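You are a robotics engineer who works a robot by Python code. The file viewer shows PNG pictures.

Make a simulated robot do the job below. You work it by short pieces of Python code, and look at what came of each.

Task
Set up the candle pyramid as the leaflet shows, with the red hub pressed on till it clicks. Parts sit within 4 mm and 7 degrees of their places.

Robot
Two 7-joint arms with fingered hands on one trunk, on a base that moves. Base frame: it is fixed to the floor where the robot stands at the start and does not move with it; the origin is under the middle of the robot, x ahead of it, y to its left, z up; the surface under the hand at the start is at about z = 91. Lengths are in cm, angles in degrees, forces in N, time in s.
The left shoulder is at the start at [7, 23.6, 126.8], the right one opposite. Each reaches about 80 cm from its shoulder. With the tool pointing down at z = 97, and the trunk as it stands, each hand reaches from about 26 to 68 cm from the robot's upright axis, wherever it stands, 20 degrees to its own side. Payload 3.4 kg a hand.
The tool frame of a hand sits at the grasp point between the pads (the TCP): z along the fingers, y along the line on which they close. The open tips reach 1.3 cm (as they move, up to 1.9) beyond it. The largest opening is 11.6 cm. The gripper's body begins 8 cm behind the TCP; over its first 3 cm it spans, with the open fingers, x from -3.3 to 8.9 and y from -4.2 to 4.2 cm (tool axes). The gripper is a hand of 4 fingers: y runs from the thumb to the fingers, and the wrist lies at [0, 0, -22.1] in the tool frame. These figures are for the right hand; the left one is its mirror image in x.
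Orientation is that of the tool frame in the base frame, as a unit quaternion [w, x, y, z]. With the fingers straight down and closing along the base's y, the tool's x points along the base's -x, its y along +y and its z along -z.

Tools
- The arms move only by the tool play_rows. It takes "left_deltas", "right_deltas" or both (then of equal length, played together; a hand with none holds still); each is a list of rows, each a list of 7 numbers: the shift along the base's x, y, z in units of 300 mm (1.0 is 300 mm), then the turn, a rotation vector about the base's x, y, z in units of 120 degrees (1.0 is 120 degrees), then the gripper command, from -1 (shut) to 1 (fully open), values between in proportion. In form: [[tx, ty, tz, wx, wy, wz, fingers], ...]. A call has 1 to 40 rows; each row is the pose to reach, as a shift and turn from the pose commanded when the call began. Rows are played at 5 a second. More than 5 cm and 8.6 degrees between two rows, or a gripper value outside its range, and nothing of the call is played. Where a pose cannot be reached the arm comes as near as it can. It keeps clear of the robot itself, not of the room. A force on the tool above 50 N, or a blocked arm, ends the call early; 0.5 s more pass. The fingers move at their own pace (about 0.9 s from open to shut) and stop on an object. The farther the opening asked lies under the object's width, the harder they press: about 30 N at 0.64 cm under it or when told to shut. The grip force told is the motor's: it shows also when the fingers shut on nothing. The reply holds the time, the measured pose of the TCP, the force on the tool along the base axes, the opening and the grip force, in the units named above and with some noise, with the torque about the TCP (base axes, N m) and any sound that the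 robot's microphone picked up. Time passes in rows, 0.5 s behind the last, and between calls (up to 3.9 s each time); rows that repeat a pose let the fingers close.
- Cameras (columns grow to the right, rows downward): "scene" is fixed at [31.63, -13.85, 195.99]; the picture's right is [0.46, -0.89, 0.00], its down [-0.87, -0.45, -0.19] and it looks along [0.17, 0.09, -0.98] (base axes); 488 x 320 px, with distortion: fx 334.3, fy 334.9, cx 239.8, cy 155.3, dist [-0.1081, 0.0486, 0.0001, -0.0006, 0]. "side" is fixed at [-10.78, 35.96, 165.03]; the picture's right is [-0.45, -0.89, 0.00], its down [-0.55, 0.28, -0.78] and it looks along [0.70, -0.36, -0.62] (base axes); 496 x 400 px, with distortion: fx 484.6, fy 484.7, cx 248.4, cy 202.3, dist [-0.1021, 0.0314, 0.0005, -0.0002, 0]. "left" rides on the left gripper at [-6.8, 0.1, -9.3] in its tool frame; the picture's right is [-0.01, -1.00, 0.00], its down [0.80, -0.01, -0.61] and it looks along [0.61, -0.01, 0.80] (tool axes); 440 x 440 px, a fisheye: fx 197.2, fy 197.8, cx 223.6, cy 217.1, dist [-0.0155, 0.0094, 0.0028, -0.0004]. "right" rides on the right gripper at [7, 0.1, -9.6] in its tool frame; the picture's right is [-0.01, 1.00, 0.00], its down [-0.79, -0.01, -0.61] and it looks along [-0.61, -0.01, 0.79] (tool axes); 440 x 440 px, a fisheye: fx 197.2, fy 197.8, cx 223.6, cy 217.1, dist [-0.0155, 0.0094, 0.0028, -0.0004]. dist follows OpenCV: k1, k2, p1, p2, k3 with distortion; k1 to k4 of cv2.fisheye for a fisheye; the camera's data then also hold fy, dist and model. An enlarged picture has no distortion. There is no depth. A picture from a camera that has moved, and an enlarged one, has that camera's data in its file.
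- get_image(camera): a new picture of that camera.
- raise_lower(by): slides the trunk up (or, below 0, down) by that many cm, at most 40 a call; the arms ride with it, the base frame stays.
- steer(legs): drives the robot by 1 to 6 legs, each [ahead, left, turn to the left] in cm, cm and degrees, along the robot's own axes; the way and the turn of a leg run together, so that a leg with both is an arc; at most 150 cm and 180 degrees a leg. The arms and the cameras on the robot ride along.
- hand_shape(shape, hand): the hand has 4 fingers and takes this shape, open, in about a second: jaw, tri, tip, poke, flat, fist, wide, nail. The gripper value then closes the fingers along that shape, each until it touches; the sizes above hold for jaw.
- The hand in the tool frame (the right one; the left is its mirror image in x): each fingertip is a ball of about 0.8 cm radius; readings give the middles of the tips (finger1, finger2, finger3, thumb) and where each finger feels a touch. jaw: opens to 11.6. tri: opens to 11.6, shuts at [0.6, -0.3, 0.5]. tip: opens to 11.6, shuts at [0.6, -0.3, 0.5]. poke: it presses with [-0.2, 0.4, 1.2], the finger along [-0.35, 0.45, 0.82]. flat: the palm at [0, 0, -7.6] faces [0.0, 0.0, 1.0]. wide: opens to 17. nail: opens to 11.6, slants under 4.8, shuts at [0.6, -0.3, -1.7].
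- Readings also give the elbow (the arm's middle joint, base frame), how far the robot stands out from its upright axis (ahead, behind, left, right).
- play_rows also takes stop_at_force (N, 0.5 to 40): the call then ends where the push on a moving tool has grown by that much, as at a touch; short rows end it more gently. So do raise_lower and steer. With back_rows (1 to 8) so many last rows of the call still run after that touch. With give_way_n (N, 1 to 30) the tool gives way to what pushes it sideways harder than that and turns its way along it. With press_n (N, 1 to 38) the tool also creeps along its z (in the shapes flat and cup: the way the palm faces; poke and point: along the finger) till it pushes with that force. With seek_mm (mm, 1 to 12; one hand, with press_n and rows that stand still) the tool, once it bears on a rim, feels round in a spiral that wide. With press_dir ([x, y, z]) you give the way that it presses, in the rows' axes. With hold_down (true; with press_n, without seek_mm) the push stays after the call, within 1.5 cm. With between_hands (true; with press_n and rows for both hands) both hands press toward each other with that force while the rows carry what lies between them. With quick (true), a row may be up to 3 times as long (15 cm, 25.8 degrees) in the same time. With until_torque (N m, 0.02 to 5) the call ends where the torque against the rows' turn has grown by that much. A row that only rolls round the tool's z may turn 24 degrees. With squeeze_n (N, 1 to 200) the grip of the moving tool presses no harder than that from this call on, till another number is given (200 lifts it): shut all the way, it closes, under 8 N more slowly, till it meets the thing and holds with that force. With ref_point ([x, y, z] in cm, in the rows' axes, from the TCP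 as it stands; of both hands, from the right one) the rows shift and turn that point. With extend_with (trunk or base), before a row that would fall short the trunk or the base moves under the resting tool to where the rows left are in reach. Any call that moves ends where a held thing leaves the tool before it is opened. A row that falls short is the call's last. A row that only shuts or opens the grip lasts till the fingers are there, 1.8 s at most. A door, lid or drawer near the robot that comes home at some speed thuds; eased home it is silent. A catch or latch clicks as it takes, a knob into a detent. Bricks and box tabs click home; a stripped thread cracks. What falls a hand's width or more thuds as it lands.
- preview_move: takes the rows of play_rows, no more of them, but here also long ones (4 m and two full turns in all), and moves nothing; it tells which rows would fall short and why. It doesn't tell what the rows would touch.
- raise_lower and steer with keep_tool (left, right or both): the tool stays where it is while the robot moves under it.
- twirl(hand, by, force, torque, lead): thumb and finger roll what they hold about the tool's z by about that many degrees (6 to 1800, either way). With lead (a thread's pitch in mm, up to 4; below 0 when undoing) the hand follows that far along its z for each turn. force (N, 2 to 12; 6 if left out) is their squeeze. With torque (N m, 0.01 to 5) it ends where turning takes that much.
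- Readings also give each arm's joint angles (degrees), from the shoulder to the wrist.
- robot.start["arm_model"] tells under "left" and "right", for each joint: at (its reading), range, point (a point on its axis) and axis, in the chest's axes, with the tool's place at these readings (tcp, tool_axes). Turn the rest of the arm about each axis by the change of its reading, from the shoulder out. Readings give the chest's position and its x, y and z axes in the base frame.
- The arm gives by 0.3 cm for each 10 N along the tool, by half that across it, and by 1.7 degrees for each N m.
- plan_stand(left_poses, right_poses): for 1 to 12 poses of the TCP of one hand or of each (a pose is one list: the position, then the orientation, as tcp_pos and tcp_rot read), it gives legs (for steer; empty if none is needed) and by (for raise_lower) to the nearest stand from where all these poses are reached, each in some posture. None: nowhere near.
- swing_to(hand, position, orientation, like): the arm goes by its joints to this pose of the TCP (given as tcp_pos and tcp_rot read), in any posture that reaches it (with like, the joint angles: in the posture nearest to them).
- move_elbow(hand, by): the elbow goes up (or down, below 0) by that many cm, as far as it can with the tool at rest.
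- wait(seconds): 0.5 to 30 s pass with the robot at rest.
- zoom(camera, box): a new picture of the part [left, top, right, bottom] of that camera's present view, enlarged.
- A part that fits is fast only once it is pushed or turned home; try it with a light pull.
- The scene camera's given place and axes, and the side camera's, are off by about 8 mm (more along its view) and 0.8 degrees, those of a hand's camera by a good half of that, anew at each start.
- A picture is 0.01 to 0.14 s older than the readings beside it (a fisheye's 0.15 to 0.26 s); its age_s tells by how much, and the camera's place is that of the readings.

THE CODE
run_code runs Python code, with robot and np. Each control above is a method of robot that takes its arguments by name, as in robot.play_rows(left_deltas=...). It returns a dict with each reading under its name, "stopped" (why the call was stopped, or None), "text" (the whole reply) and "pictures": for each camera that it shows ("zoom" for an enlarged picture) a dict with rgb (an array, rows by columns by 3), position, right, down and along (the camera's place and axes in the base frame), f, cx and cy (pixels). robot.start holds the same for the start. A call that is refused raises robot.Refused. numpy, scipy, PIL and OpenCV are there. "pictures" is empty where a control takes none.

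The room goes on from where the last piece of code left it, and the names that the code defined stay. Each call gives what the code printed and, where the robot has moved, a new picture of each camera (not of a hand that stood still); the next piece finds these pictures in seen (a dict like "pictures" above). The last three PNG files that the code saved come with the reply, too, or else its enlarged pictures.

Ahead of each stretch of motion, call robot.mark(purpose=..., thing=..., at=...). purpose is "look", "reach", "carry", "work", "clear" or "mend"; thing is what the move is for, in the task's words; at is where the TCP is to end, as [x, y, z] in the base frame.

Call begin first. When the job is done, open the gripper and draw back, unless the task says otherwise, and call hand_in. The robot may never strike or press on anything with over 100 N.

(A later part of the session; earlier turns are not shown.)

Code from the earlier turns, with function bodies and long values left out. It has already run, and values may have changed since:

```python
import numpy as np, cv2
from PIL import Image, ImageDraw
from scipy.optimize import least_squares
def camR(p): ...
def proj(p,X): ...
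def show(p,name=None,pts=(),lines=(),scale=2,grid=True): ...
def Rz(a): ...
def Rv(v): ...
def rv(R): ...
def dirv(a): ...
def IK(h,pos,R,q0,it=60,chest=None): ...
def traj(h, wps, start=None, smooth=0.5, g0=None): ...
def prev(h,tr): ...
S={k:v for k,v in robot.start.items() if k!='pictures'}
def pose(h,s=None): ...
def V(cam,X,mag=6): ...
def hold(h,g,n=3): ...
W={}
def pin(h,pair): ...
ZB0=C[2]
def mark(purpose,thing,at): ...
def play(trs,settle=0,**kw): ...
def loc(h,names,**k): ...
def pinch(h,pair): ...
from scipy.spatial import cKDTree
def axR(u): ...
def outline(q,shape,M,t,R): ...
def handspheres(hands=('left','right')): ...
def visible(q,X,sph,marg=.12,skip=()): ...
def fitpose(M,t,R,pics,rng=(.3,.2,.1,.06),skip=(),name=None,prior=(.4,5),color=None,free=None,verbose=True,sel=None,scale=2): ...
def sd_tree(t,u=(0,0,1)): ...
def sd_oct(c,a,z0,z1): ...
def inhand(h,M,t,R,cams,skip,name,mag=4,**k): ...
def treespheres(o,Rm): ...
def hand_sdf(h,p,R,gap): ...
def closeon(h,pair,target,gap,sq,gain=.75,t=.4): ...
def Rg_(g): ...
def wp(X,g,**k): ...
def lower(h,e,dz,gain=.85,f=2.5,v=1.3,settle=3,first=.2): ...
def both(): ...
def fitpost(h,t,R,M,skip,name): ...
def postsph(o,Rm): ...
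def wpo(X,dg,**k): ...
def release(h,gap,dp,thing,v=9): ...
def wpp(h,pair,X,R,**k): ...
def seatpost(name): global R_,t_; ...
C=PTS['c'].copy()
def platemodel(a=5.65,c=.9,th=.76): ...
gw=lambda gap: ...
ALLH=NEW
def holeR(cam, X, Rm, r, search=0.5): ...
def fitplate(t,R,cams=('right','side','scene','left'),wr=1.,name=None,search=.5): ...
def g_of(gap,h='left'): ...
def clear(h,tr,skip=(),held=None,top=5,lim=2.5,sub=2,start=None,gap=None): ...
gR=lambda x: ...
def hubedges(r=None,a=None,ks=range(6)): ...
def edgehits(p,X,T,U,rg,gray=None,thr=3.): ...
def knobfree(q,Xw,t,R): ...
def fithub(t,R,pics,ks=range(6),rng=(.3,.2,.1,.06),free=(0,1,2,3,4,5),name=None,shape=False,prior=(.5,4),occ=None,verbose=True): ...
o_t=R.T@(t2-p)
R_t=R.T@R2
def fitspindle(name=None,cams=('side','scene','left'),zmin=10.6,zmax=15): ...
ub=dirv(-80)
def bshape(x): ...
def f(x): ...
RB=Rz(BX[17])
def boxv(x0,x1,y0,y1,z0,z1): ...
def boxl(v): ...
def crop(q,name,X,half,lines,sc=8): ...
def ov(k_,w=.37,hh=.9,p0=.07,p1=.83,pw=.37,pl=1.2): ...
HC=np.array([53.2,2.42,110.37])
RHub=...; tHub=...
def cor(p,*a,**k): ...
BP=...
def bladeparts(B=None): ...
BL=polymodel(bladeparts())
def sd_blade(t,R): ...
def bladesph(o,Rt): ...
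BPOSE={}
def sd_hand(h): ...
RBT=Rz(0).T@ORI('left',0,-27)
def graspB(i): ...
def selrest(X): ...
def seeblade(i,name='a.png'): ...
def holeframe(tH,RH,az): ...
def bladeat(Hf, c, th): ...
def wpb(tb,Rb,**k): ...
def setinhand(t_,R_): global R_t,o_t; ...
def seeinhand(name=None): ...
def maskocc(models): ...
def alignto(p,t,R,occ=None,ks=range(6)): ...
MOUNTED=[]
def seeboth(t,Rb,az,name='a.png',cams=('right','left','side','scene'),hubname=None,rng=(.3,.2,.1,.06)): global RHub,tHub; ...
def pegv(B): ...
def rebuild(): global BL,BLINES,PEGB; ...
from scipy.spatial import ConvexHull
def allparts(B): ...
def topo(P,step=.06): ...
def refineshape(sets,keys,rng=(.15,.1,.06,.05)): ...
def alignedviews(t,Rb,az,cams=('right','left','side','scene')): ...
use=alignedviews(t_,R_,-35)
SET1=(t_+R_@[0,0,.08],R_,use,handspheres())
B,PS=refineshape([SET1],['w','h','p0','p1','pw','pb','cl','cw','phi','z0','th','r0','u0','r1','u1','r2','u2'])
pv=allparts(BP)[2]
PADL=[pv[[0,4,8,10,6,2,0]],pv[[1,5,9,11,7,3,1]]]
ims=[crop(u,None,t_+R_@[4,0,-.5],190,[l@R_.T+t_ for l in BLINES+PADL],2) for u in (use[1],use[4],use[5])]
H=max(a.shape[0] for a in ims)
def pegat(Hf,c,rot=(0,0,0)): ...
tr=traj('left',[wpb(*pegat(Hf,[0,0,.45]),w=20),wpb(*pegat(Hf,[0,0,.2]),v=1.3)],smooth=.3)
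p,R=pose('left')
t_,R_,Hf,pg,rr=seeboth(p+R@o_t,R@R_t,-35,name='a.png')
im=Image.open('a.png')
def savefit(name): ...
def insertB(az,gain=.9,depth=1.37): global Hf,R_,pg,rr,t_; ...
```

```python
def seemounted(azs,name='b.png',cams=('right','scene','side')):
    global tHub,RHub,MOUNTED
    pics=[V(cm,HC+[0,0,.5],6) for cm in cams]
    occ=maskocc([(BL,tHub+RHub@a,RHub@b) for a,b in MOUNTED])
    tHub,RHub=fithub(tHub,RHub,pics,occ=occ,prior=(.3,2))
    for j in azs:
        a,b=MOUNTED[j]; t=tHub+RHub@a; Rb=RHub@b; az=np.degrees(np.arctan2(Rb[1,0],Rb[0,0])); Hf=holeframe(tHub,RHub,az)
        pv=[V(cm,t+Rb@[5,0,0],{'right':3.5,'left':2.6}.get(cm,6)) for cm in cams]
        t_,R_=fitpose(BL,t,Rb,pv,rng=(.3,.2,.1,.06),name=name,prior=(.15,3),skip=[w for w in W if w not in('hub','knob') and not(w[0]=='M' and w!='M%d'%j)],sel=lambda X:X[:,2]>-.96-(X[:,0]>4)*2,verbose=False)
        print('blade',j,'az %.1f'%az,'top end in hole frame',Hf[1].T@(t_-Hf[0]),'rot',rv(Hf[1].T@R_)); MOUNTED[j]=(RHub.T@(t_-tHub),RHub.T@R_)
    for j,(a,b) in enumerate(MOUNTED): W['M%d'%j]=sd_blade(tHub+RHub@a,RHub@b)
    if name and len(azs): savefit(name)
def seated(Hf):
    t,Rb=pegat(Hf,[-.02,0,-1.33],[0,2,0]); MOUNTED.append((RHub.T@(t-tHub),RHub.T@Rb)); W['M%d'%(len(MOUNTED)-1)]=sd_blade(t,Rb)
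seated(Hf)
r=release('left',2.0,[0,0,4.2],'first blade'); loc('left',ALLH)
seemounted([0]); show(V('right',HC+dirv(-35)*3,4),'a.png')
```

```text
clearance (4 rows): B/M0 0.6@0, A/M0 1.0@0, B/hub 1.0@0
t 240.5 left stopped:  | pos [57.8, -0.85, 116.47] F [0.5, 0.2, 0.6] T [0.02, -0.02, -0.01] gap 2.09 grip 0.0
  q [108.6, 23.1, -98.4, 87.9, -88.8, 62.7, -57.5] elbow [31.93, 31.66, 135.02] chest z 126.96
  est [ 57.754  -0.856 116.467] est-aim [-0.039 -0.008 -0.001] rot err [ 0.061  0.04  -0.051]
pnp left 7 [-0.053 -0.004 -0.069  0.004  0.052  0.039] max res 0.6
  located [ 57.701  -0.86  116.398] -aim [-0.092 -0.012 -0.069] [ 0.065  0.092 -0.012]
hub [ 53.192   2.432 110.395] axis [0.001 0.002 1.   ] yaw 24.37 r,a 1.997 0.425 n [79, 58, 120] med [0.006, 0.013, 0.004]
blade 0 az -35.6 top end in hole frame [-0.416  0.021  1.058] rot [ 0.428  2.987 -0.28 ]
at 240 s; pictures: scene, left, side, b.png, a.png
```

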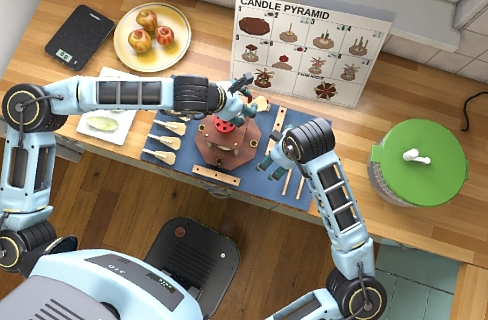

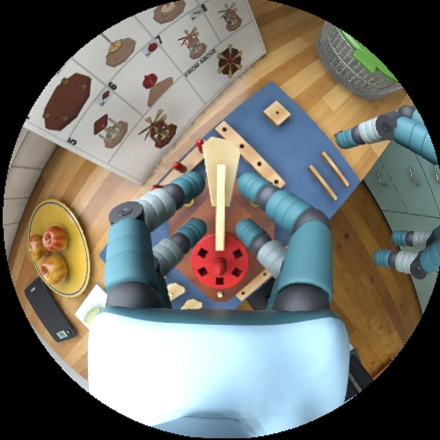

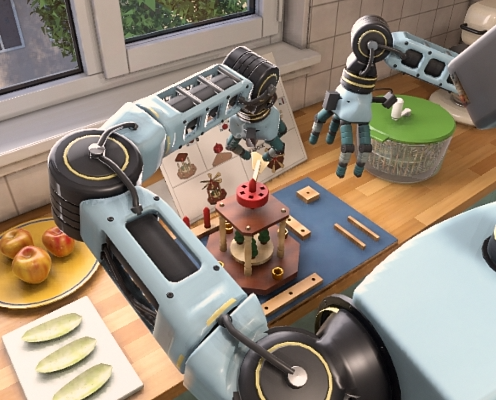

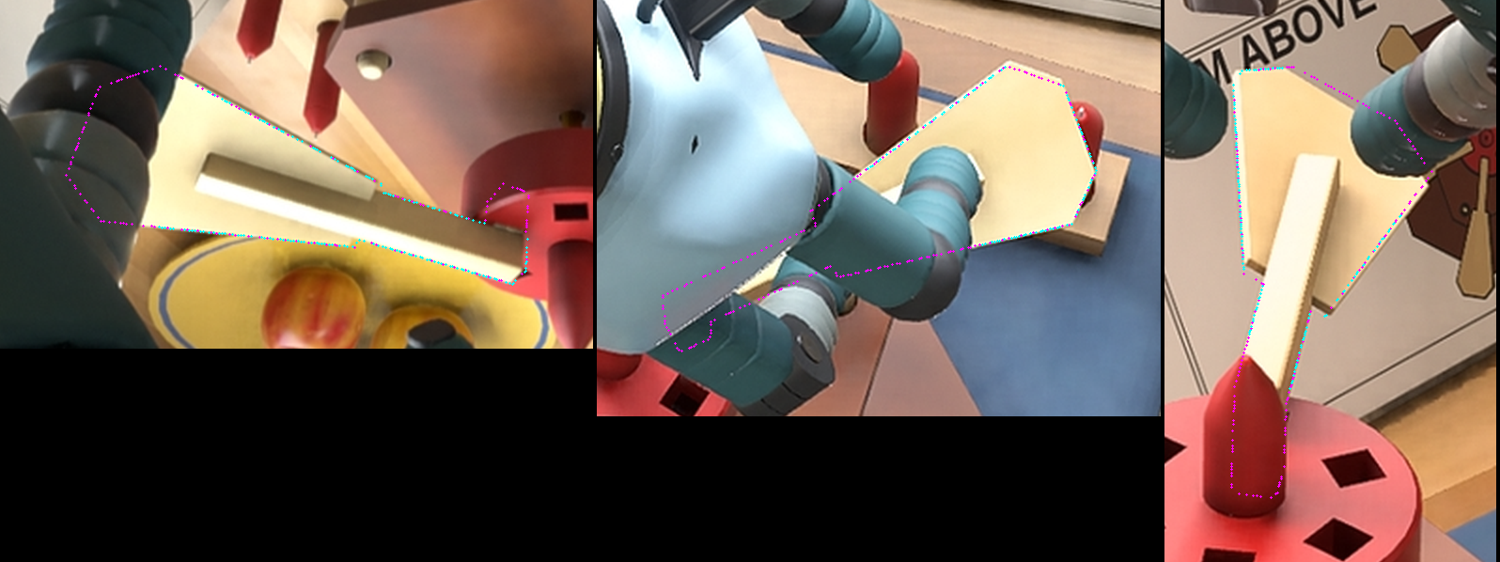

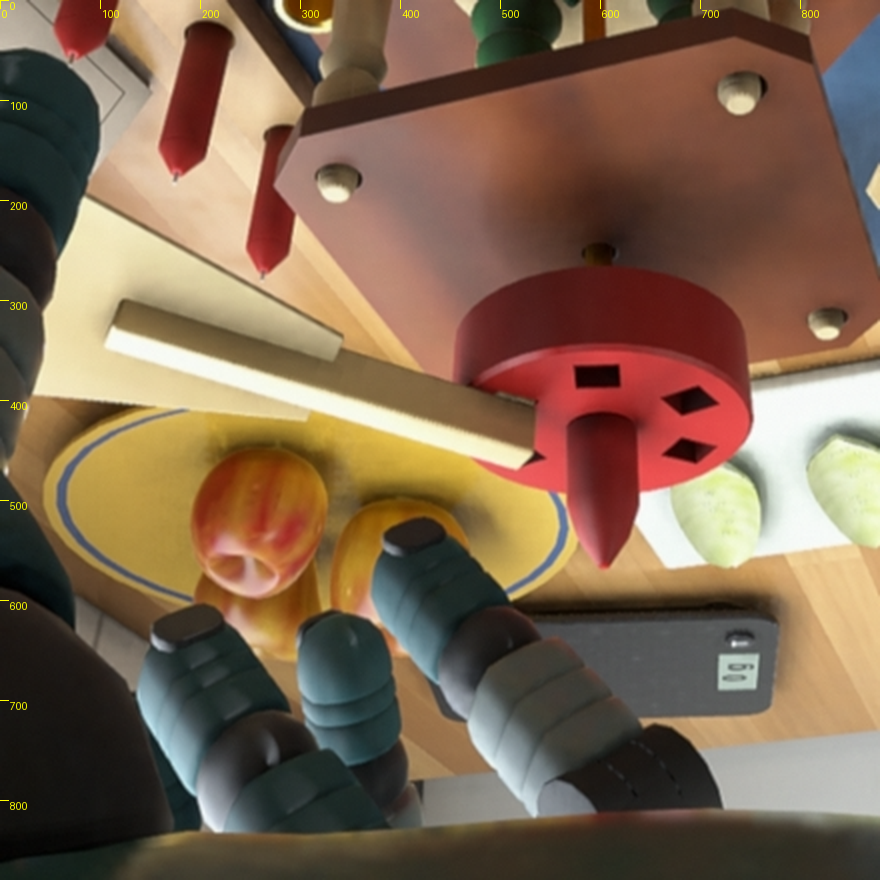

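```python
PIN=np.array([2.7,0,-.42])
def refitrest(i,cams=('scene','side'),name=None):
    t,R=BPOSE[i]; pics=[V(c,t+ub*5,6) for c in cams]
    t0=t.copy(); t0[2]=ZB0
    t_,R_=fitpose(BL,t0,R,pics,rng=(.3,.15,.1,.06),sel=selrest,free=[0,1,5],name=name,prior=(.2,1),skip=['B%d'%i,'rhand'])
    print('  moved',t_-t,rv(R_@RB.T)); BPOSE[i]=(t_,R_); W['B%d'%i]=sd_blade(t_,R_)
ZB0=94.68
for i in (1,2,3,4,5): refitrest(i,('scene',),'a.png' if i==1 else None)
def reachB(i):
    X,Rg=graspB(i); p,R=pose('left'); pe=X-Rg@pin('left','B'); dr=rv(Rg@R.T); Rm=lambda s:Rv(dr*s)@R
    p1=p+(pe-p)*.7; p1[2]=p[2]+.3
    tr=traj('left',[dict(p=p1,R=Rm(.65),v=17,w=42),dict(p=pe+[0,.3,8],R=Rg,v=17,w=42),dict(p=pe+[0,0,2],v=13),dict(p=pe+[0,0,.25],v=4)],smooth=.6)
    clear('left',tr,top=7); return tr
tr=reachB(1); pr_=prev('left',tr)
```

```text
fit [56.7   27.366 94.68 ] axis [0. 0. 1.] tilt 0.0 n [] med []
  moved [ 0.    0.   -0.03] [ 0.     0.    -0.065]
fit [52.133 26.442 94.68 ] axis [0. 0. 1.] tilt 0.0 n [8] med [0.003]
  moved [ 0.211 -0.067 -0.04 ] [ 0.    0.   -0.24]
fit [47.138 25.692 94.68 ] axis [0. 0. 1.] tilt 0.0 n [143] med [0.013]
  moved [0.007 0.046 0.018] [ 0.     0.    -0.191]
fit [42.32  24.859 94.68 ] axis [0. 0. 1.] tilt 0.0 n [171] med [0.012]
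  moved [-0.009  0.057  0.063] [ 0.     0.    -0.095]
fit [37.532 23.96  94.68 ] axis [0. 0. 1.] tilt 0.0 n [177] med [0.013]
  moved [ 0.01  -0.034  0.083] [ 0.     0.    -0.124]
clearance (17 rows): A/B1 0.5@16, B/B1 0.6@15, B/B2 1.0@16, A/B2 1.2@16, B/mat 1.6@16, B/knob 1.7@2
17 rows; every row is in reach
at 240 s; pictures: scene, side, a.png
```

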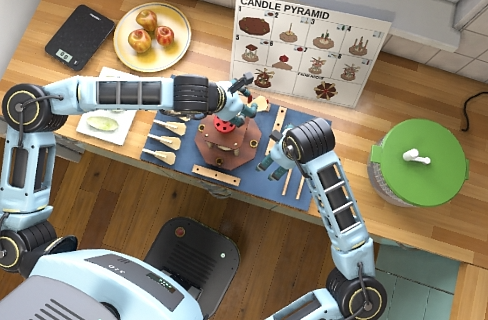

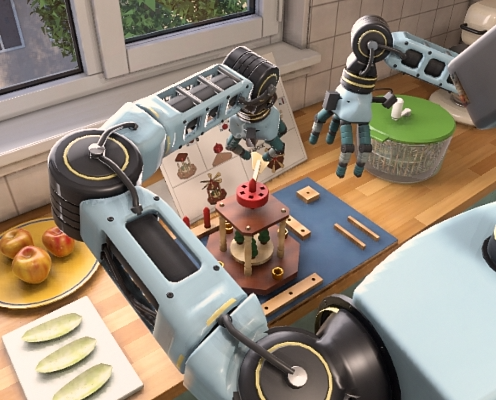

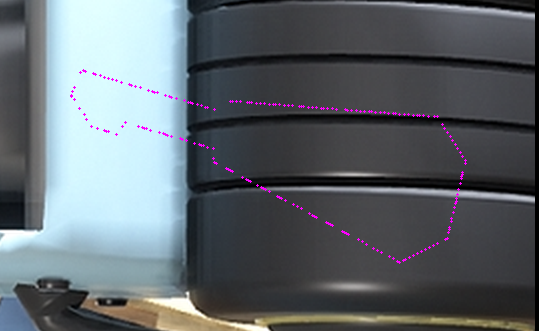

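```python
BPOSE[2]=(np.array([51.922,26.509,ZB0]),BPOSE[2][1]); W['B2']=sd_blade(*BPOSE[2])
def reachB(i):
    X,Rg=graspB(i); p,R=pose('left'); pe=X-Rg@pin('left','B'); dr=rv(Rg@R.T); Rm=lambda s:Rv(dr*s)@R
    p1=p+(pe-p)*.7; p1[2]=p[2]+.3
    tr=traj('left',[dict(p=p1,R=Rm(.65),v=17,w=42),dict(p=pe+[0,.3,8],R=Rg,v=17,w=42),dict(p=pe+[0,0,3],v=13),dict(p=pe+[0,0,1.7],v=4)],smooth=.6)
    clear('left',tr,top=7); return tr
def seeblade(i,name='a.png'):
    t,R=BPOSE[i]; pics=[V('left',t+ub*4.5,2.8)]
    t_,R_=fitpose(BL,t,R,pics,rng=(.4,.3,.2,.1,.06),sel=selrest,free=[0,1,2,5],name=name,prior=(.2,2),skip=['B%d'%i,'rhand'])
    print('pinch in blade',R_.T@(pinch('left','B')-t_),'rot',rv(R_.T@pose('left')[1]@RBT.T)); return t_,R_
NAMES=['first','second','third','fourth','fifth','sixth']
i=1; tr=reachB(i); mark('reach',NAMES[i]+' blade',tr[-1][0]-[0,0,1.7]); r=play({'left':tr},settle=3); loc('left',ALLH)
t_,R_=seeblade(i)
```

```text
clearance (17 rows): B/B1 1.1@16, B/knob 1.7@2, A/B1 1.9@16, B/B2 2.0@16, A/B2 2.3@16
t 244.7 left stopped:  | pos [57.52, 23.33, 97.2] F [0.29, 0.06, -0.32] T [0.02, -0.01, -0.04] gap 2.1 grip 0.1
  q [79.7, 48.3, -93.0, 70.8, -68.3, 64.1, -155.3] elbow [27.02, 41.99, 123.44] chest z 127.5
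  est [57.53  23.331 97.194] est-aim [ 0.101  0.063 -0.038] rot err [ 0.152 -0.181 -0.003]
pnp left 2 [ 0.015  0.015 -0.018  0.05  -0.033  0.03 ] max res 0.3
  located [57.545 23.347 97.176] -aim [ 0.116  0.078 -0.056] [ 0.202 -0.213  0.027]
fit [56.737 27.32  94.501] axis [0. 0. 1.] tilt 0.0 n [319] med [0.007]
pinch in blade [2.589 0.106 1.408] rot [0.245 0.162 0.057]
at 245 s; pictures: scene, left, side, a.png
```

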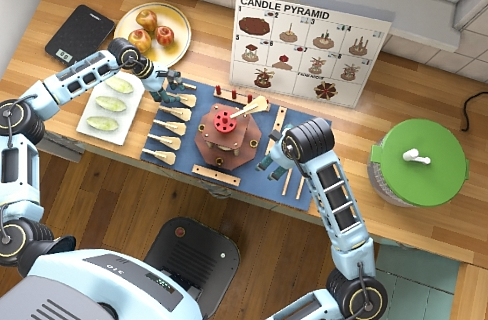

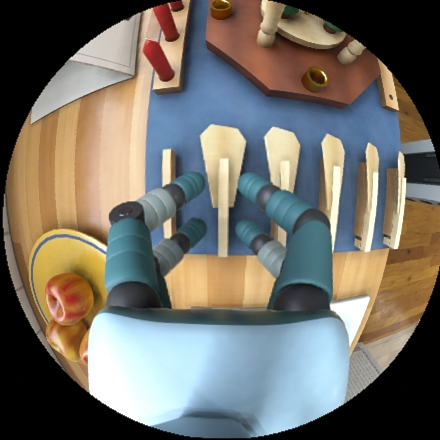

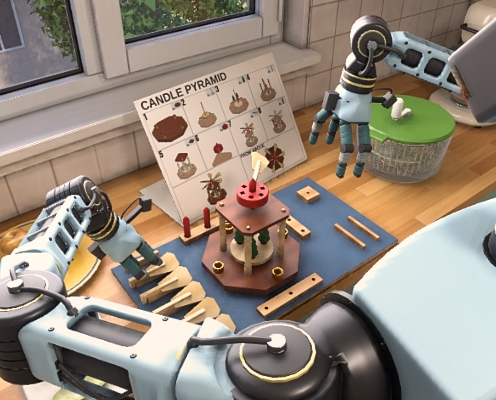

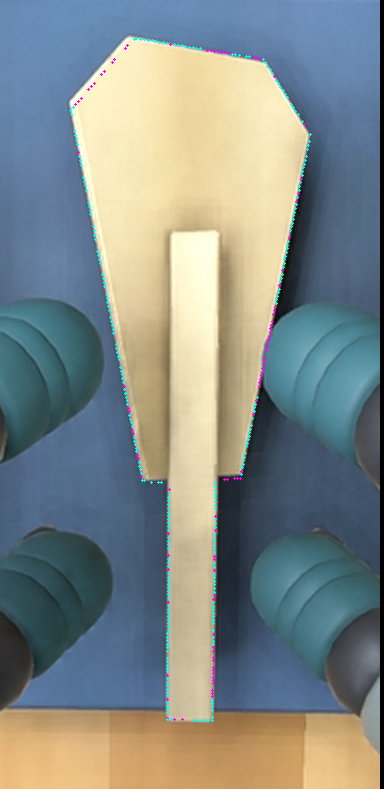

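```python
def takeB(i,t_,R_):
    t=t_.copy(); t[2]=ZB0; X=t+R_@PIN; p,R=pose('left'); dl=X-pinch('left','B'); dl[:2]*=.85
    tr=traj('left',[dict(p=p+dl*[1,1,.3],t=.3),dict(p=p+dl,g=g_of(1.5),v=3.5)],smooth=.2); tr+=[(tr[-1][0],R,tr[-1][2])]+[(tr[-1][0],R,-1)]*2
    r=play({'left':tr},squeeze_n=7.5); print('  tips',r['left_fingertips']); loc('left',ALLH)
    t_,R_=fitpose(BL,t,R_,[V('left',t+ub*4.5,2.6)],rng=(.4,.3,.2,.1,.06),sel=selrest,name='a.png',prior=(.08,2),skip=['B%d'%i,'rhand'])
    print('pinch in blade',R_.T@(pinch('left','B')-t_),'rot',rv(R_.T@pose('left')[1]@RBT.T)); setinhand(t_,R_); return t_,R_
def carryB(i,az,hover=.5,back=.5):
    Hf=holeframe(tHub,RHub,az); p,R=pose('left'); e=wpb(*pegat(Hf,[.03,0,hover])); pe,Re=e['p'],e['R']
    dr=rv(Re@R.T); Rm=lambda s:Rv(dr*s)@R; up=np.array([0,0,1.])
    p2=p*[1,1,0]+[0,back,pe[2]-4]; p3=p+(pe-p)*.15; p3[2]=pe[2]+3.2; a=np.linalg.norm(dr)
    tr=traj('left',[dict(p=p+up*1.5,v=6),dict(p=p2,R=Rm(.35),v=16,w=42),dict(p=p3,R=Rm(.52),v=16,w=42),dict(p=pe+up*3.2,R=Re,v=15,w=42),dict(p=pe+up*1.,v=7),dict(p=pe,v=2.5)],smooth=.6)
    clear('left',tr,held=bladesph(o_t,R_t),skip=['B%d'%i],top=9,gap=.4); return tr,Hf
t_,R_=takeB(i,t_,R_)
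tr,Hf=carryB(i,25); pr_=prev('left',tr)
```

```text
t 247.6 left stopped:  | pos [57.41, 23.35, 95.57] F [0.03, 0.06, 0.11] T [0.04, -0.01, 0.04] gap 0.12 grip 7.2
  q [77.9, 47.7, -93.1, 69.9, -68.5, 62.6, -156.3] elbow [27.24, 41.82, 122.91] chest z 127.5
  | left_touch: [-, [1.94, 0.47, 0.36], [1.9, -0.3, 0.45], -]
  est [57.456 23.296 95.541] est-aim [-0.017  0.058  0.012] rot err [ 0.017  0.005 -0.012]
  tips [[-1.93, 0.59, 0.41], [1.92, 1.08, 0.34], [1.91, -0.89, 0.36], [-1.92, -0.66, 0.37]]
pnp left 2 [-0.016  0.006  0.022 -0.04   0.051 -0.025] max res 0.6
  located [57.44  23.302 95.563] -aim [-0.033  0.064  0.035] [-0.023  0.056 -0.037]
fit [56.832 27.319 94.79 ] axis [ 0.014 -0.043  0.999] tilt 2.6 n [261] med [0.007]
pinch in blade [ 2.617 -0.094 -0.378] rot [ 0.548 -2.436  0.077]
clearance (21 rows): held/mat 0.7@0, held/hub 0.8@20, held/knob 0.8@18, held/M0 1.0@20, held/B2 1.4@2, B/mat 1.5@0, B/B2 1.6@0, held/spindle 1.7@20, A/B2 1.9@0
21 rows; every row is in reach
at 248 s; pictures: scene, left, side, a.png
```

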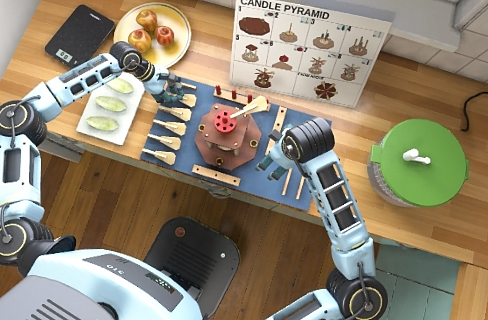

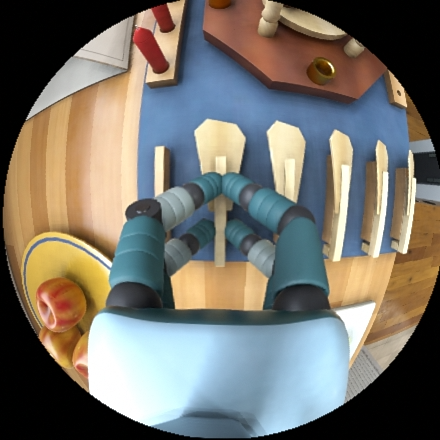

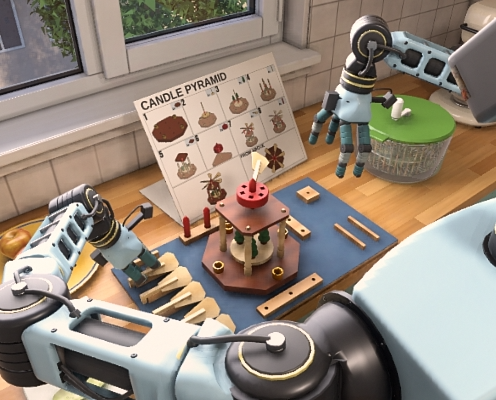

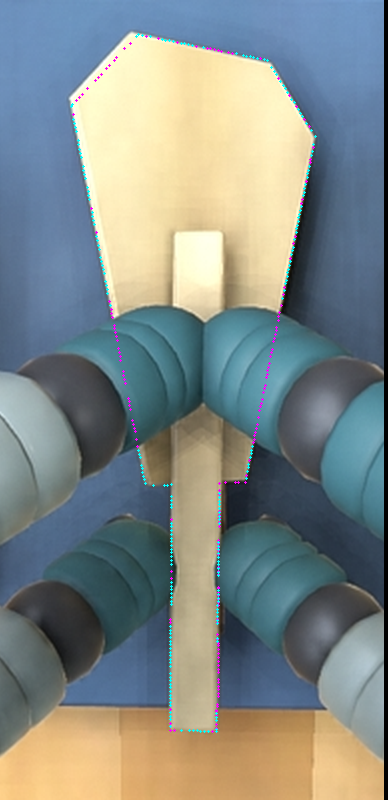

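```python
def inhandrest(i,t,R):
    t=t.copy(); t[2]=ZB0; R=Rz(np.degrees(np.arctan2(R[1,0],R[0,0])))
    t_,R_=fitpose(BL,t,R,[V('left',t+ub*4.5,2.6)],rng=(.4,.3,.2,.1,.06),sel=selrest,name='a.png',free=[0,1,3,5],prior=(.2,2),skip=['B%d'%i,'rhand'])
    print('pinch in blade',R_.T@(pinch('left','B')-t_),'rot',rv(R_.T@pose('left')[1]@RBT.T)); setinhand(t_,R_); return t_,R_
t_,R_=inhandrest(i,t_,R_); tr,Hf=carryB(i,25)
mark('carry',NAMES[i]+' blade',tr[-1][0]-[0,0,1.85]); del W['B%d'%i]
r=play({'left':tr},settle=4); both(); p,R=pose('left')
t_,R_,Hf,pg,rr=seeboth(p+R@o_t,R@R_t,25,name='a.png'); savefit('a.png')
show(V('right',Hf[0]+[0,0,.5],5),'b.png')
```

```text
fit [56.8   27.463 94.68 ] axis [-0.061 -0.011  0.998] tilt 3.5 n [216] med [0.007]
pinch in blade [ 2.745 -0.098 -0.38 ] rot [-3.34   0.152  0.381]
clearance (21 rows): held/mat 0.6@0, held/hub 0.8@20, held/knob 0.8@18, held/M0 1.0@20, held/B2 1.4@2, B/mat 1.5@0, B/B2 1.6@0, held/spindle 1.7@20, A/B2 1.9@0
t 252.7 left stopped:  | pos [58.45, 4.65, 114.31] F [0.01, -0.16, -0.5] T [-0.01, 0.03, 0.03] gap 0.1 grip 7.5
  q [108.6, 14.8, -101.8, 81.9, -98.3, 82.9, 2.4] elbow [33.02, 27.95, 135.38] chest z 127.19
  | left_touch: [-, [1.85, 0.52, 0.43], [1.88, -0.26, 0.34], -]
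  est [ 58.475   4.676 114.19 ] est-aim [ 0.002 -0.139  0.095] rot err [ 0.027 -0.012 -0.276]
pnp right 8 [ 0.001 -0.031  0.081  0.011  0.057  0.002] max res 0.3
  located [ 50.875 -13.899 115.239] -aim [-0.028  0.021 -0.031] [ 0.219 -0.132 -0.252]
pnp left 3 [-0.055 -0.05  -0.007 -0.051  0.099 -0.02 ] max res 0.6
  located [ 58.42    4.627 114.183] -aim [-0.053 -0.189  0.088] [-0.024  0.088 -0.296]
hub [ 53.209   2.429 110.369] axis [0.003 0.004 1.   ] yaw 24.07 r,a 1.997 0.425 n [74, 83, 117, 0] med [0.007, 0.031, 0.007, None]
fit [ 54.688   2.993 113.447] axis [0.028 0.042 0.999] tilt 2.9 n [180, 163, 148, 108, 241] med [0.012, 0.008, 0.019, 0.012, 0.007]
peg end in hole frame [-0.072 -0.151  0.746] rot [-1.384  2.208  0.283] | pinch in blade [ 2.625 -0.116 -0.416]
at 253 s; pictures: scene, left, side, a.png, b.png
```

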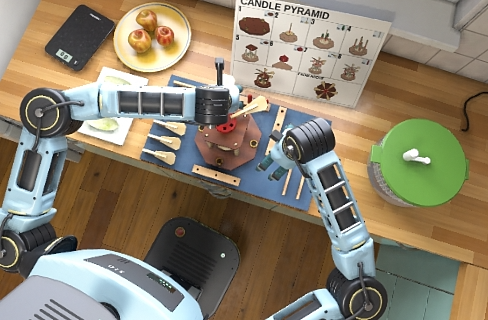

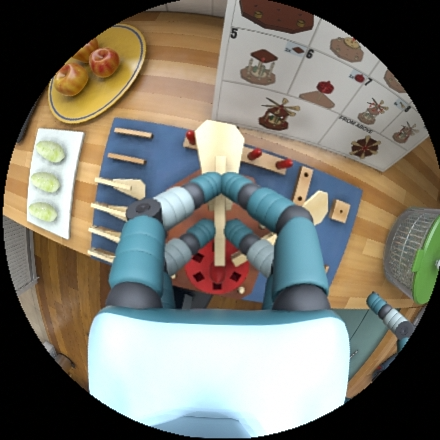

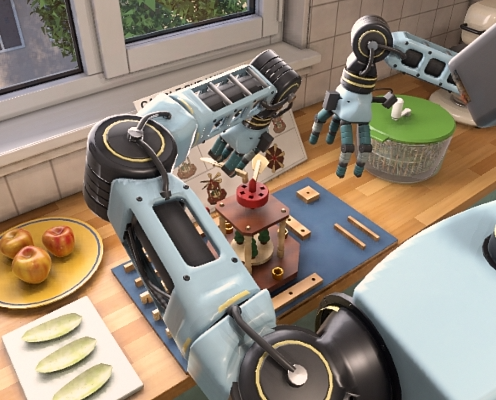

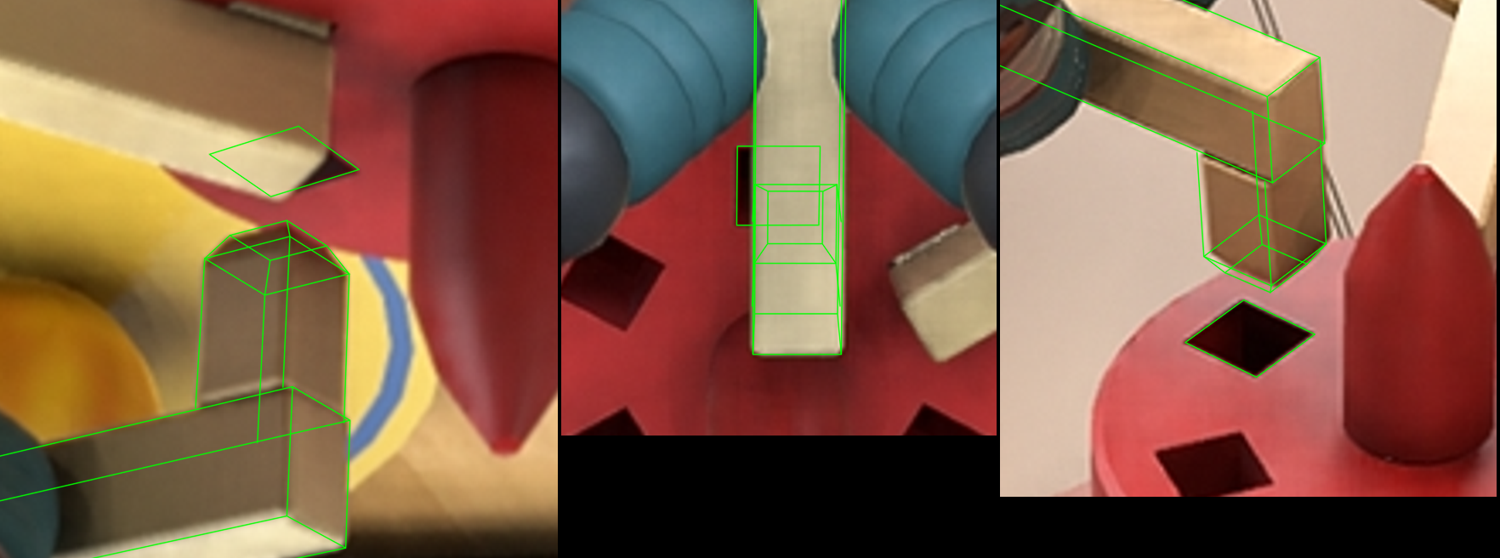

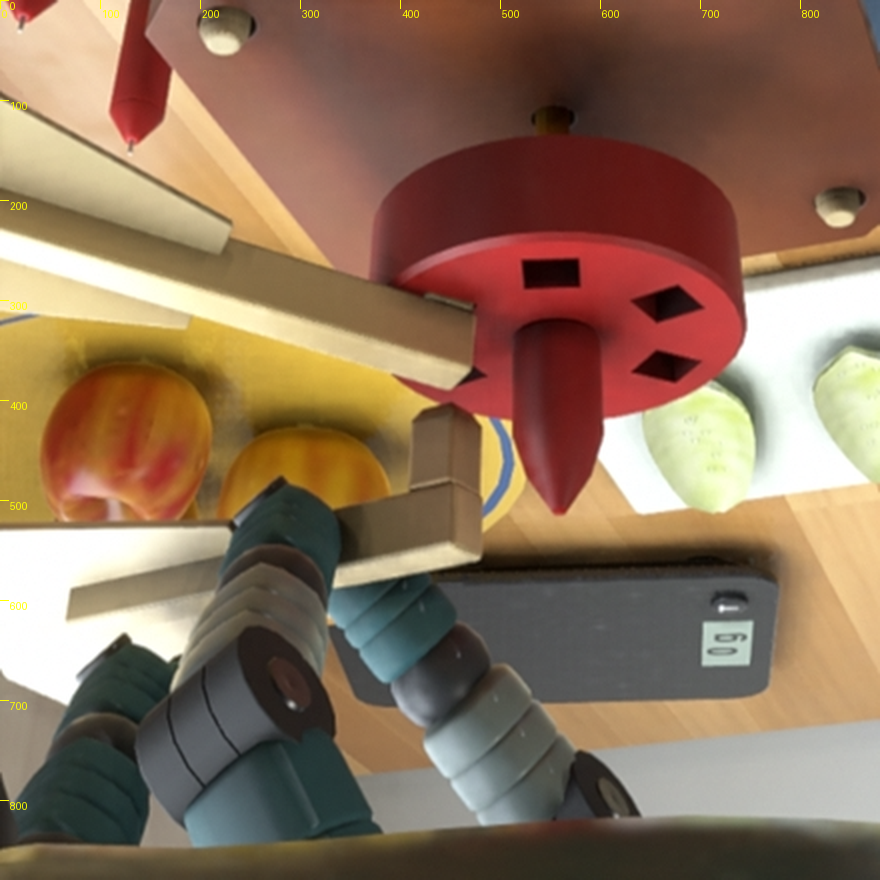

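```python
use=alignedviews(t_,R_,25,cams=('right','left','side')); SET2=(t_,R_,use,handspheres())
SET1=(PS[0][0],PS[0][1],SET1[2],SET1[3])
B,PS=refineshape([SET1,SET2],['w','h','p0','p1','pw','pb','cl','cw','phi','z0','th','r0','u0','r1','u1','r2','u2'],rng=(.12,.08,.06,.05))
BP.update(B); rebuild(); t_,R_=PS[1]; pg=Hf[1].T@(t_+R_@PEGB-Hf[0]); rr=rv(Hf[1].T@R_); print(pg,rr)
r=insertB(25)
show(V('side',Hf[0]+[0,0,.5],6),'b.png')
```

```text
{'s0': -0.02, 's1': 7.94, 'w': 0.381, 'h': 0.95, 'p0': 0.042, 'p1': 0.82, 'pw': 0.397, 'pb': 2.282, 'phi': 28.001, 'z0': 0.126, 'th': 0.257, 'r0': 4.043, 'u0': 0.844, 'r1': 9.571, 'u1': 2.02, 'r2': 10.653, 'u2': 1.052, 'cl': 0.201, 'cw': 0.129} [0.008, 0.011, 0.007, 0.009, 0.009, 0.021, 0.005, 0.011, 0.008, 0.008, 0.009]
[-0.091 -0.196  0.791] [-2.542  2.381  0.425]
t 255.5 left stopped:  | pos [58.53, 4.61, 112.23] F [-0.1, 0.32, 0.08] T [-0.01, -0.01, -0.03] gap 0.1 grip 7.2
  q [107.5, 13.0, -104.1, 82.0, -100.9, 82.8, 4.0] elbow [33.2, 27.08, 134.69] chest z 127.19
  | left_touch: [-, [1.95, 0.49, 0.42], [1.88, -0.28, 0.35], -]
  est [ 58.423   4.63  112.195] est-aim [0.052 0.001 0.036] rot err [ 0.139 -0.016  0.21 ]
pnp right 8 [-0.001 -0.024  0.084  0.014  0.054  0.008] max res 0.3
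  located [ 50.868 -13.896 115.241] -aim [-0.035  0.023 -0.029] [ 0.222 -0.135 -0.246]
pnp left 3 [ 0.026 -0.003  0.013 -0.045 -0.069  0.102] max res 0.4
  located [ 58.449   4.627 112.209] -aim [ 0.078 -0.002  0.05 ] [ 0.093 -0.085  0.313]
hub [ 53.288   2.366 110.366] axis [0.011 0.003 1.   ] yaw 23.85 r,a 1.997 0.425 n [72, 65, 85, 0] med [0.005, 0.038, 0.009, None]
fit [ 54.752   3.029 111.382] axis [ 0.024 -0.001  1.   ] tilt 1.4 n [109, 152, 119, 90, 233] med [0.012, 0.007, 0.007, 0.009, 0.008]
peg end in hole frame [ 0.004  0.039 -1.252] rot [0.509 0.626 0.417] | pinch in blade [ 2.62  -0.093 -0.436]
at 256 s; pictures: scene, left, side, a.png, b.png
```

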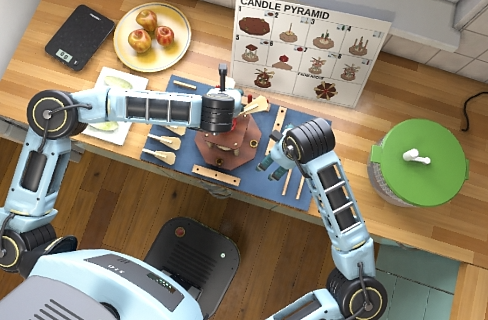

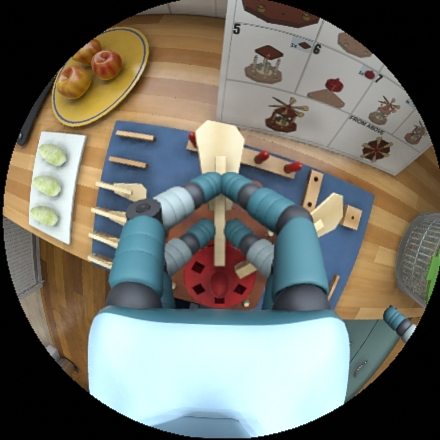

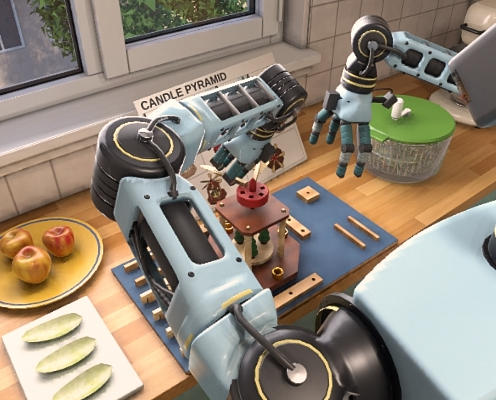

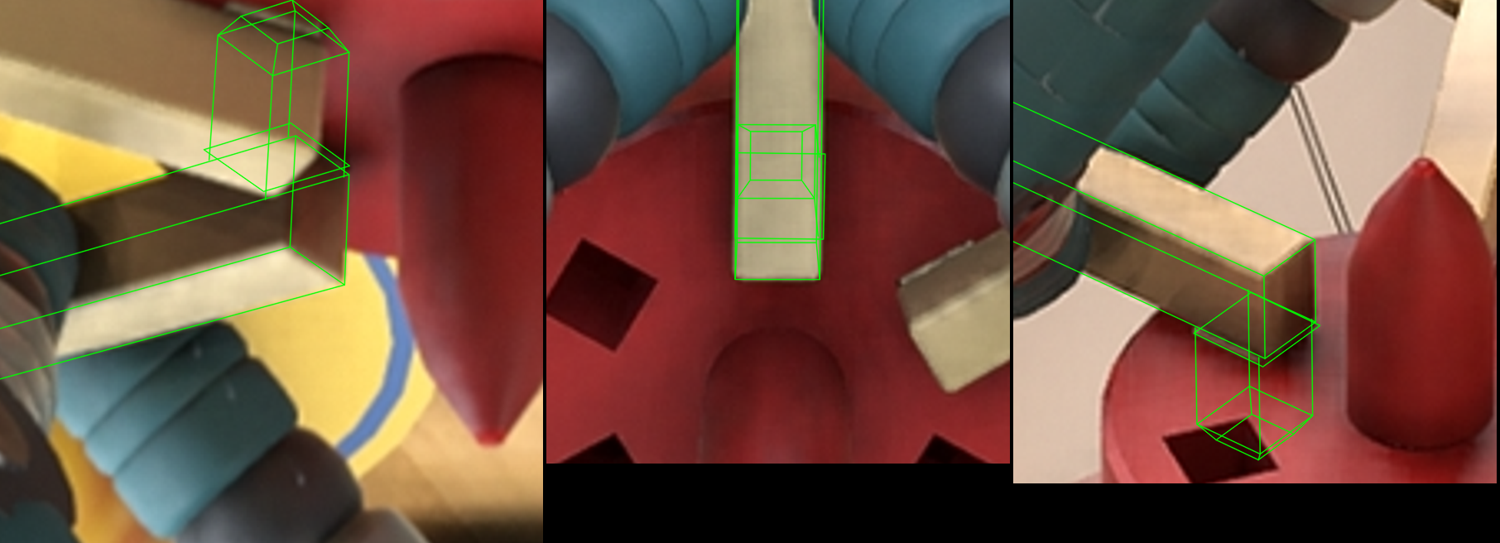

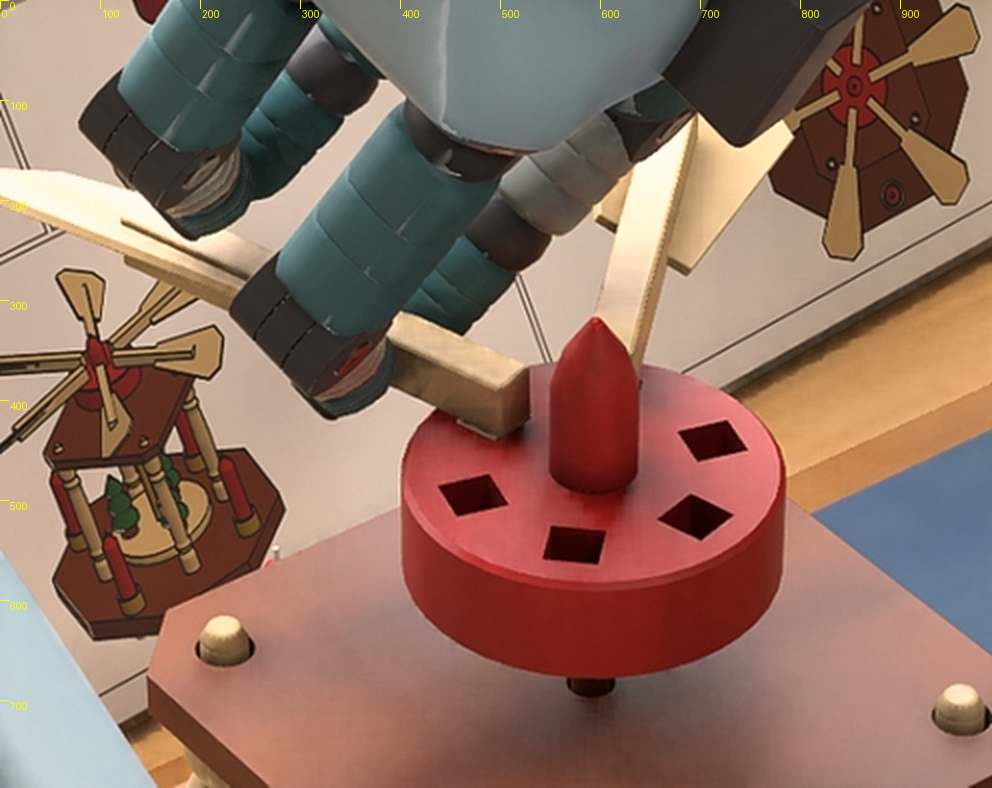

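```python
seated(Hf)
def sweeptr(ang,gap=1.45):
    p,R=pose('left'); c=tHub*[1,1,0]; c2=HC*[1,1,0]; n=int(abs(ang)/3); g=g_of(gap)
    wp=[dict(p=c+(c2-c)*min(4*s,1)+Rz(ang*s)@(p-c),R=Rz(ang*s)@R,w=36) for s in np.linspace(0,1,n+1)[1:]]
    return hold('left',g,2)+traj('left',wp,g0=g,smooth=.8)
tr=sweeptr(-123); clear('left',tr[2:],start=pose('left'),skip=['M%d'%j for j in range(6)],top=6); pr_=prev('left',tr)
q=np.array(S['left_joint angles'])
for a,b,g in tr: q,e=IK('left',a,b,q)
print(q)
```

```text
clearance (25 rows): B/hub 0.7@18
27 rows; every row is in reach
[  91.616   19.188  -84.315   72.067  -68.863   76.889 -136.773]
at 256 s; pictures: scene, side
```

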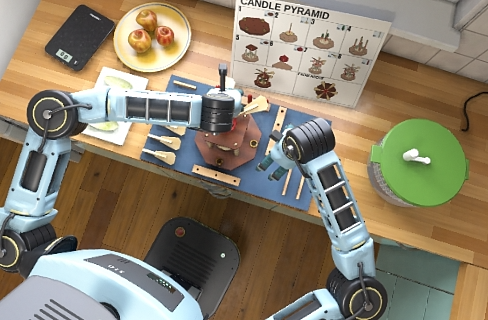

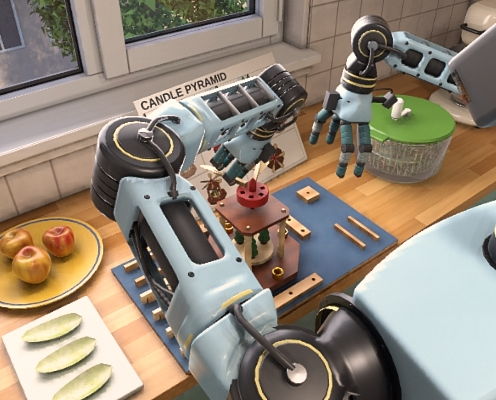

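```python
mark('work','rotor, to bring the next holes round',tr[-1][0]); r=play({'left':tr},settle=2,stop_at_force=4); both()
def findyaw(guess,span=12,cams=('right','scene','side','left')):
    global tHub,RHub
    pics=[V(cm,HC+[0,0,.5],6 if cm!='left' else 3) for cm in cams]; sph=handspheres(); X,T,U,K=hubedges(); best=[]
    G=[cv2.GaussianBlur(cv2.cvtColor(p['rgb'].astype(np.float32)/255,cv2.COLOR_RGB2Lab)[...,0],(0,0),1.) for p in pics]
    for y in np.arange(guess-span,guess+span+.1,1.):
        R=Rz(y); s=0
        for p,g in zip(pics,G):
            ok,uv,n,k,w=edgehits(p,X@R.T+HC,T@R.T,U@R.T,.05,gray=g); s+=(w*ok).sum()
        best.append((s,y))
    y=max(best)[1]; print('yaw',y,[int(b[0]) for b in best]); tHub,RHub=HC.copy(),Rz(y)
yaw0=np.degrees(np.arctan2(RHub[1,0],RHub[0,0])); findyaw(yaw0-120)
seemounted([0,1]); show(V('right',HC,3),'a.png')
```

```text
t 262.6 left stopped:  | pos [52.28, -3.02, 112.16] F [0.4, -0.32, 0.89] T [-0.02, 0.01, -0.02] gap 1.46 grip 0.1
  q [91.6, 19.4, -84.3, 72.9, -68.9, 76.9, -136.6] elbow [33.88, 29.95, 128.43] chest z 127.28
  | left_touch: [-, -, [2.55, -1.6, 0.66], -]
  est [ 52.311  -3.075 112.159] est-aim [ 0.025  0.065 -0.049] rot err [ 0.06   0.091 -0.331]
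pnp right 8 [-0.    -0.029  0.085  0.007  0.053  0.001] max res 0.3
  located [ 50.873 -13.887 115.241] -aim [-0.03   0.032 -0.029] [ 0.212 -0.134 -0.252]
pnp left 4 [-0.024  0.003  0.024  0.018  0.06  -0.013] max res 0.4
  located [ 52.286  -3.072 112.184] -aim [ 0.001  0.068 -0.025] [ 0.078  0.151 -0.344]
yaw -105.15452056274935 [47, 51, 50, 54, 51, 47, 46, 43, 43, 42, 41, 43, 44, 49, 48, 50, 51, 50, 47, 40, 39, 35, 34, 39, 37]
hub [ 53.243   2.314 110.382] axis [-0.102  0.009  0.995] yaw -106.74 r,a 1.997 0.425 n [6, 0, 22] med [0.007, None, 0.013]
blade 0 az -166.9 top end in hole frame [-0.54   0.2    1.376] rot [ 6.738  5.228 -0.884]
blade 1 az -106.5 top end in hole frame [-0.225 -0.04   0.959] rot [-5.552  1.464  0.118]
at 263 s; pictures: scene, left, side, b.png, a.png
```

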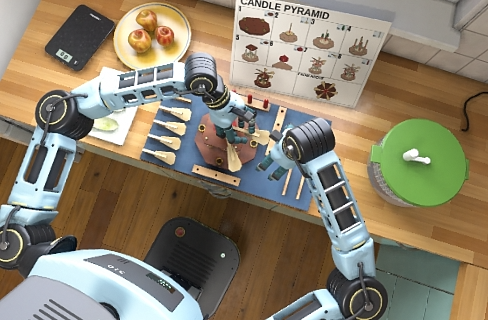

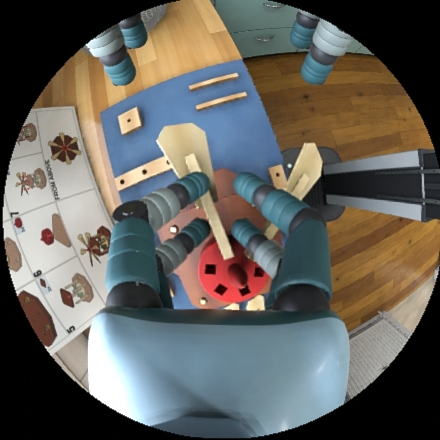

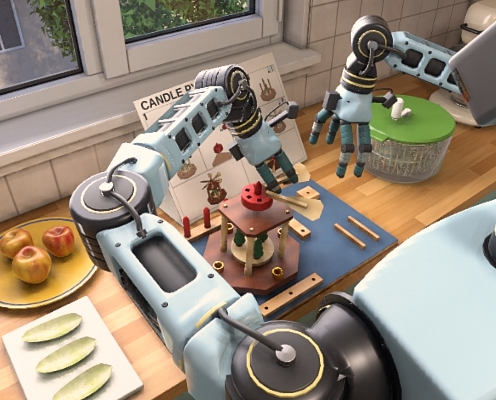

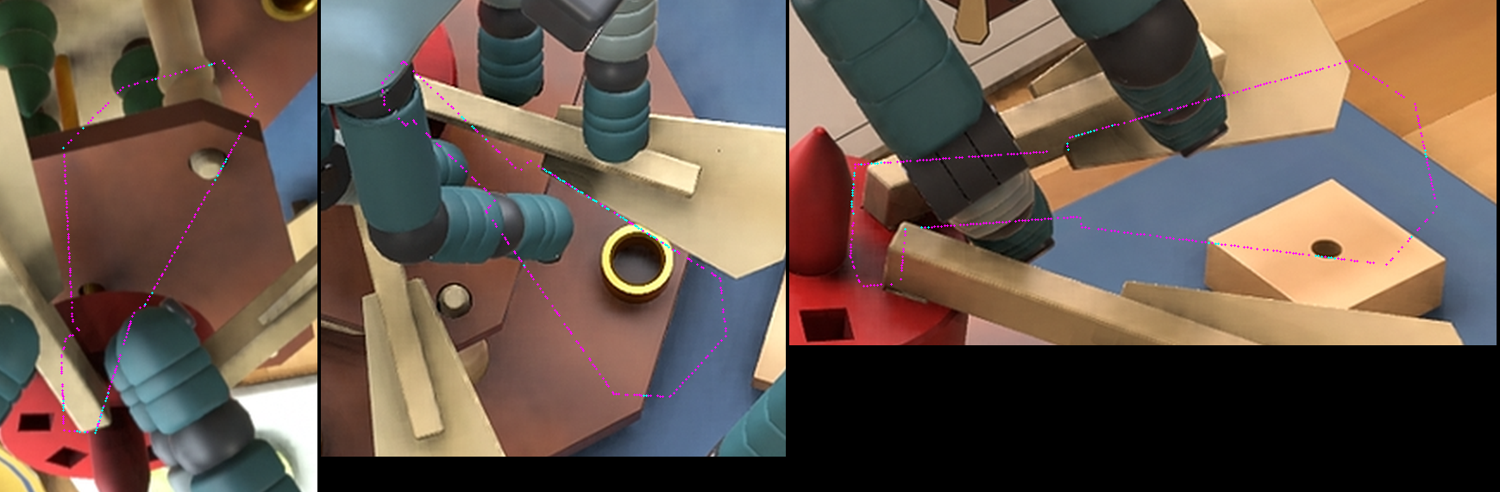

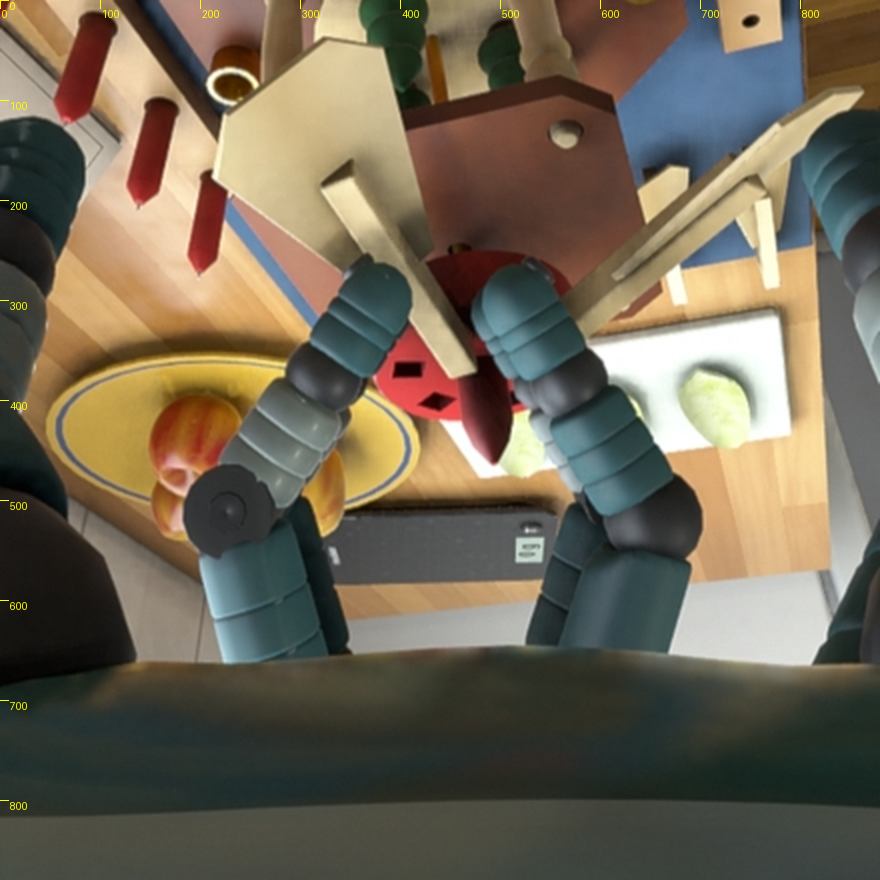

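```python
print(S['left_fingertips'],S.get('left_mean force'))
show(V('side',C+[0,0,9],3.6),'a.png'); show(V('right',C+[0,0,6],3.5),'b.png'); show(V('left',HC,2.2),'c.png')
```

```text
[[-1.98, 1.46, 0.49], [1.86, 1.47, 0.39], [1.95, -1.46, 0.4], [-1.84, -1.47, 0.54]] [0.4, -0.32, 0.89]
at 263 s; pictures: a.png, b.png, c.png
```

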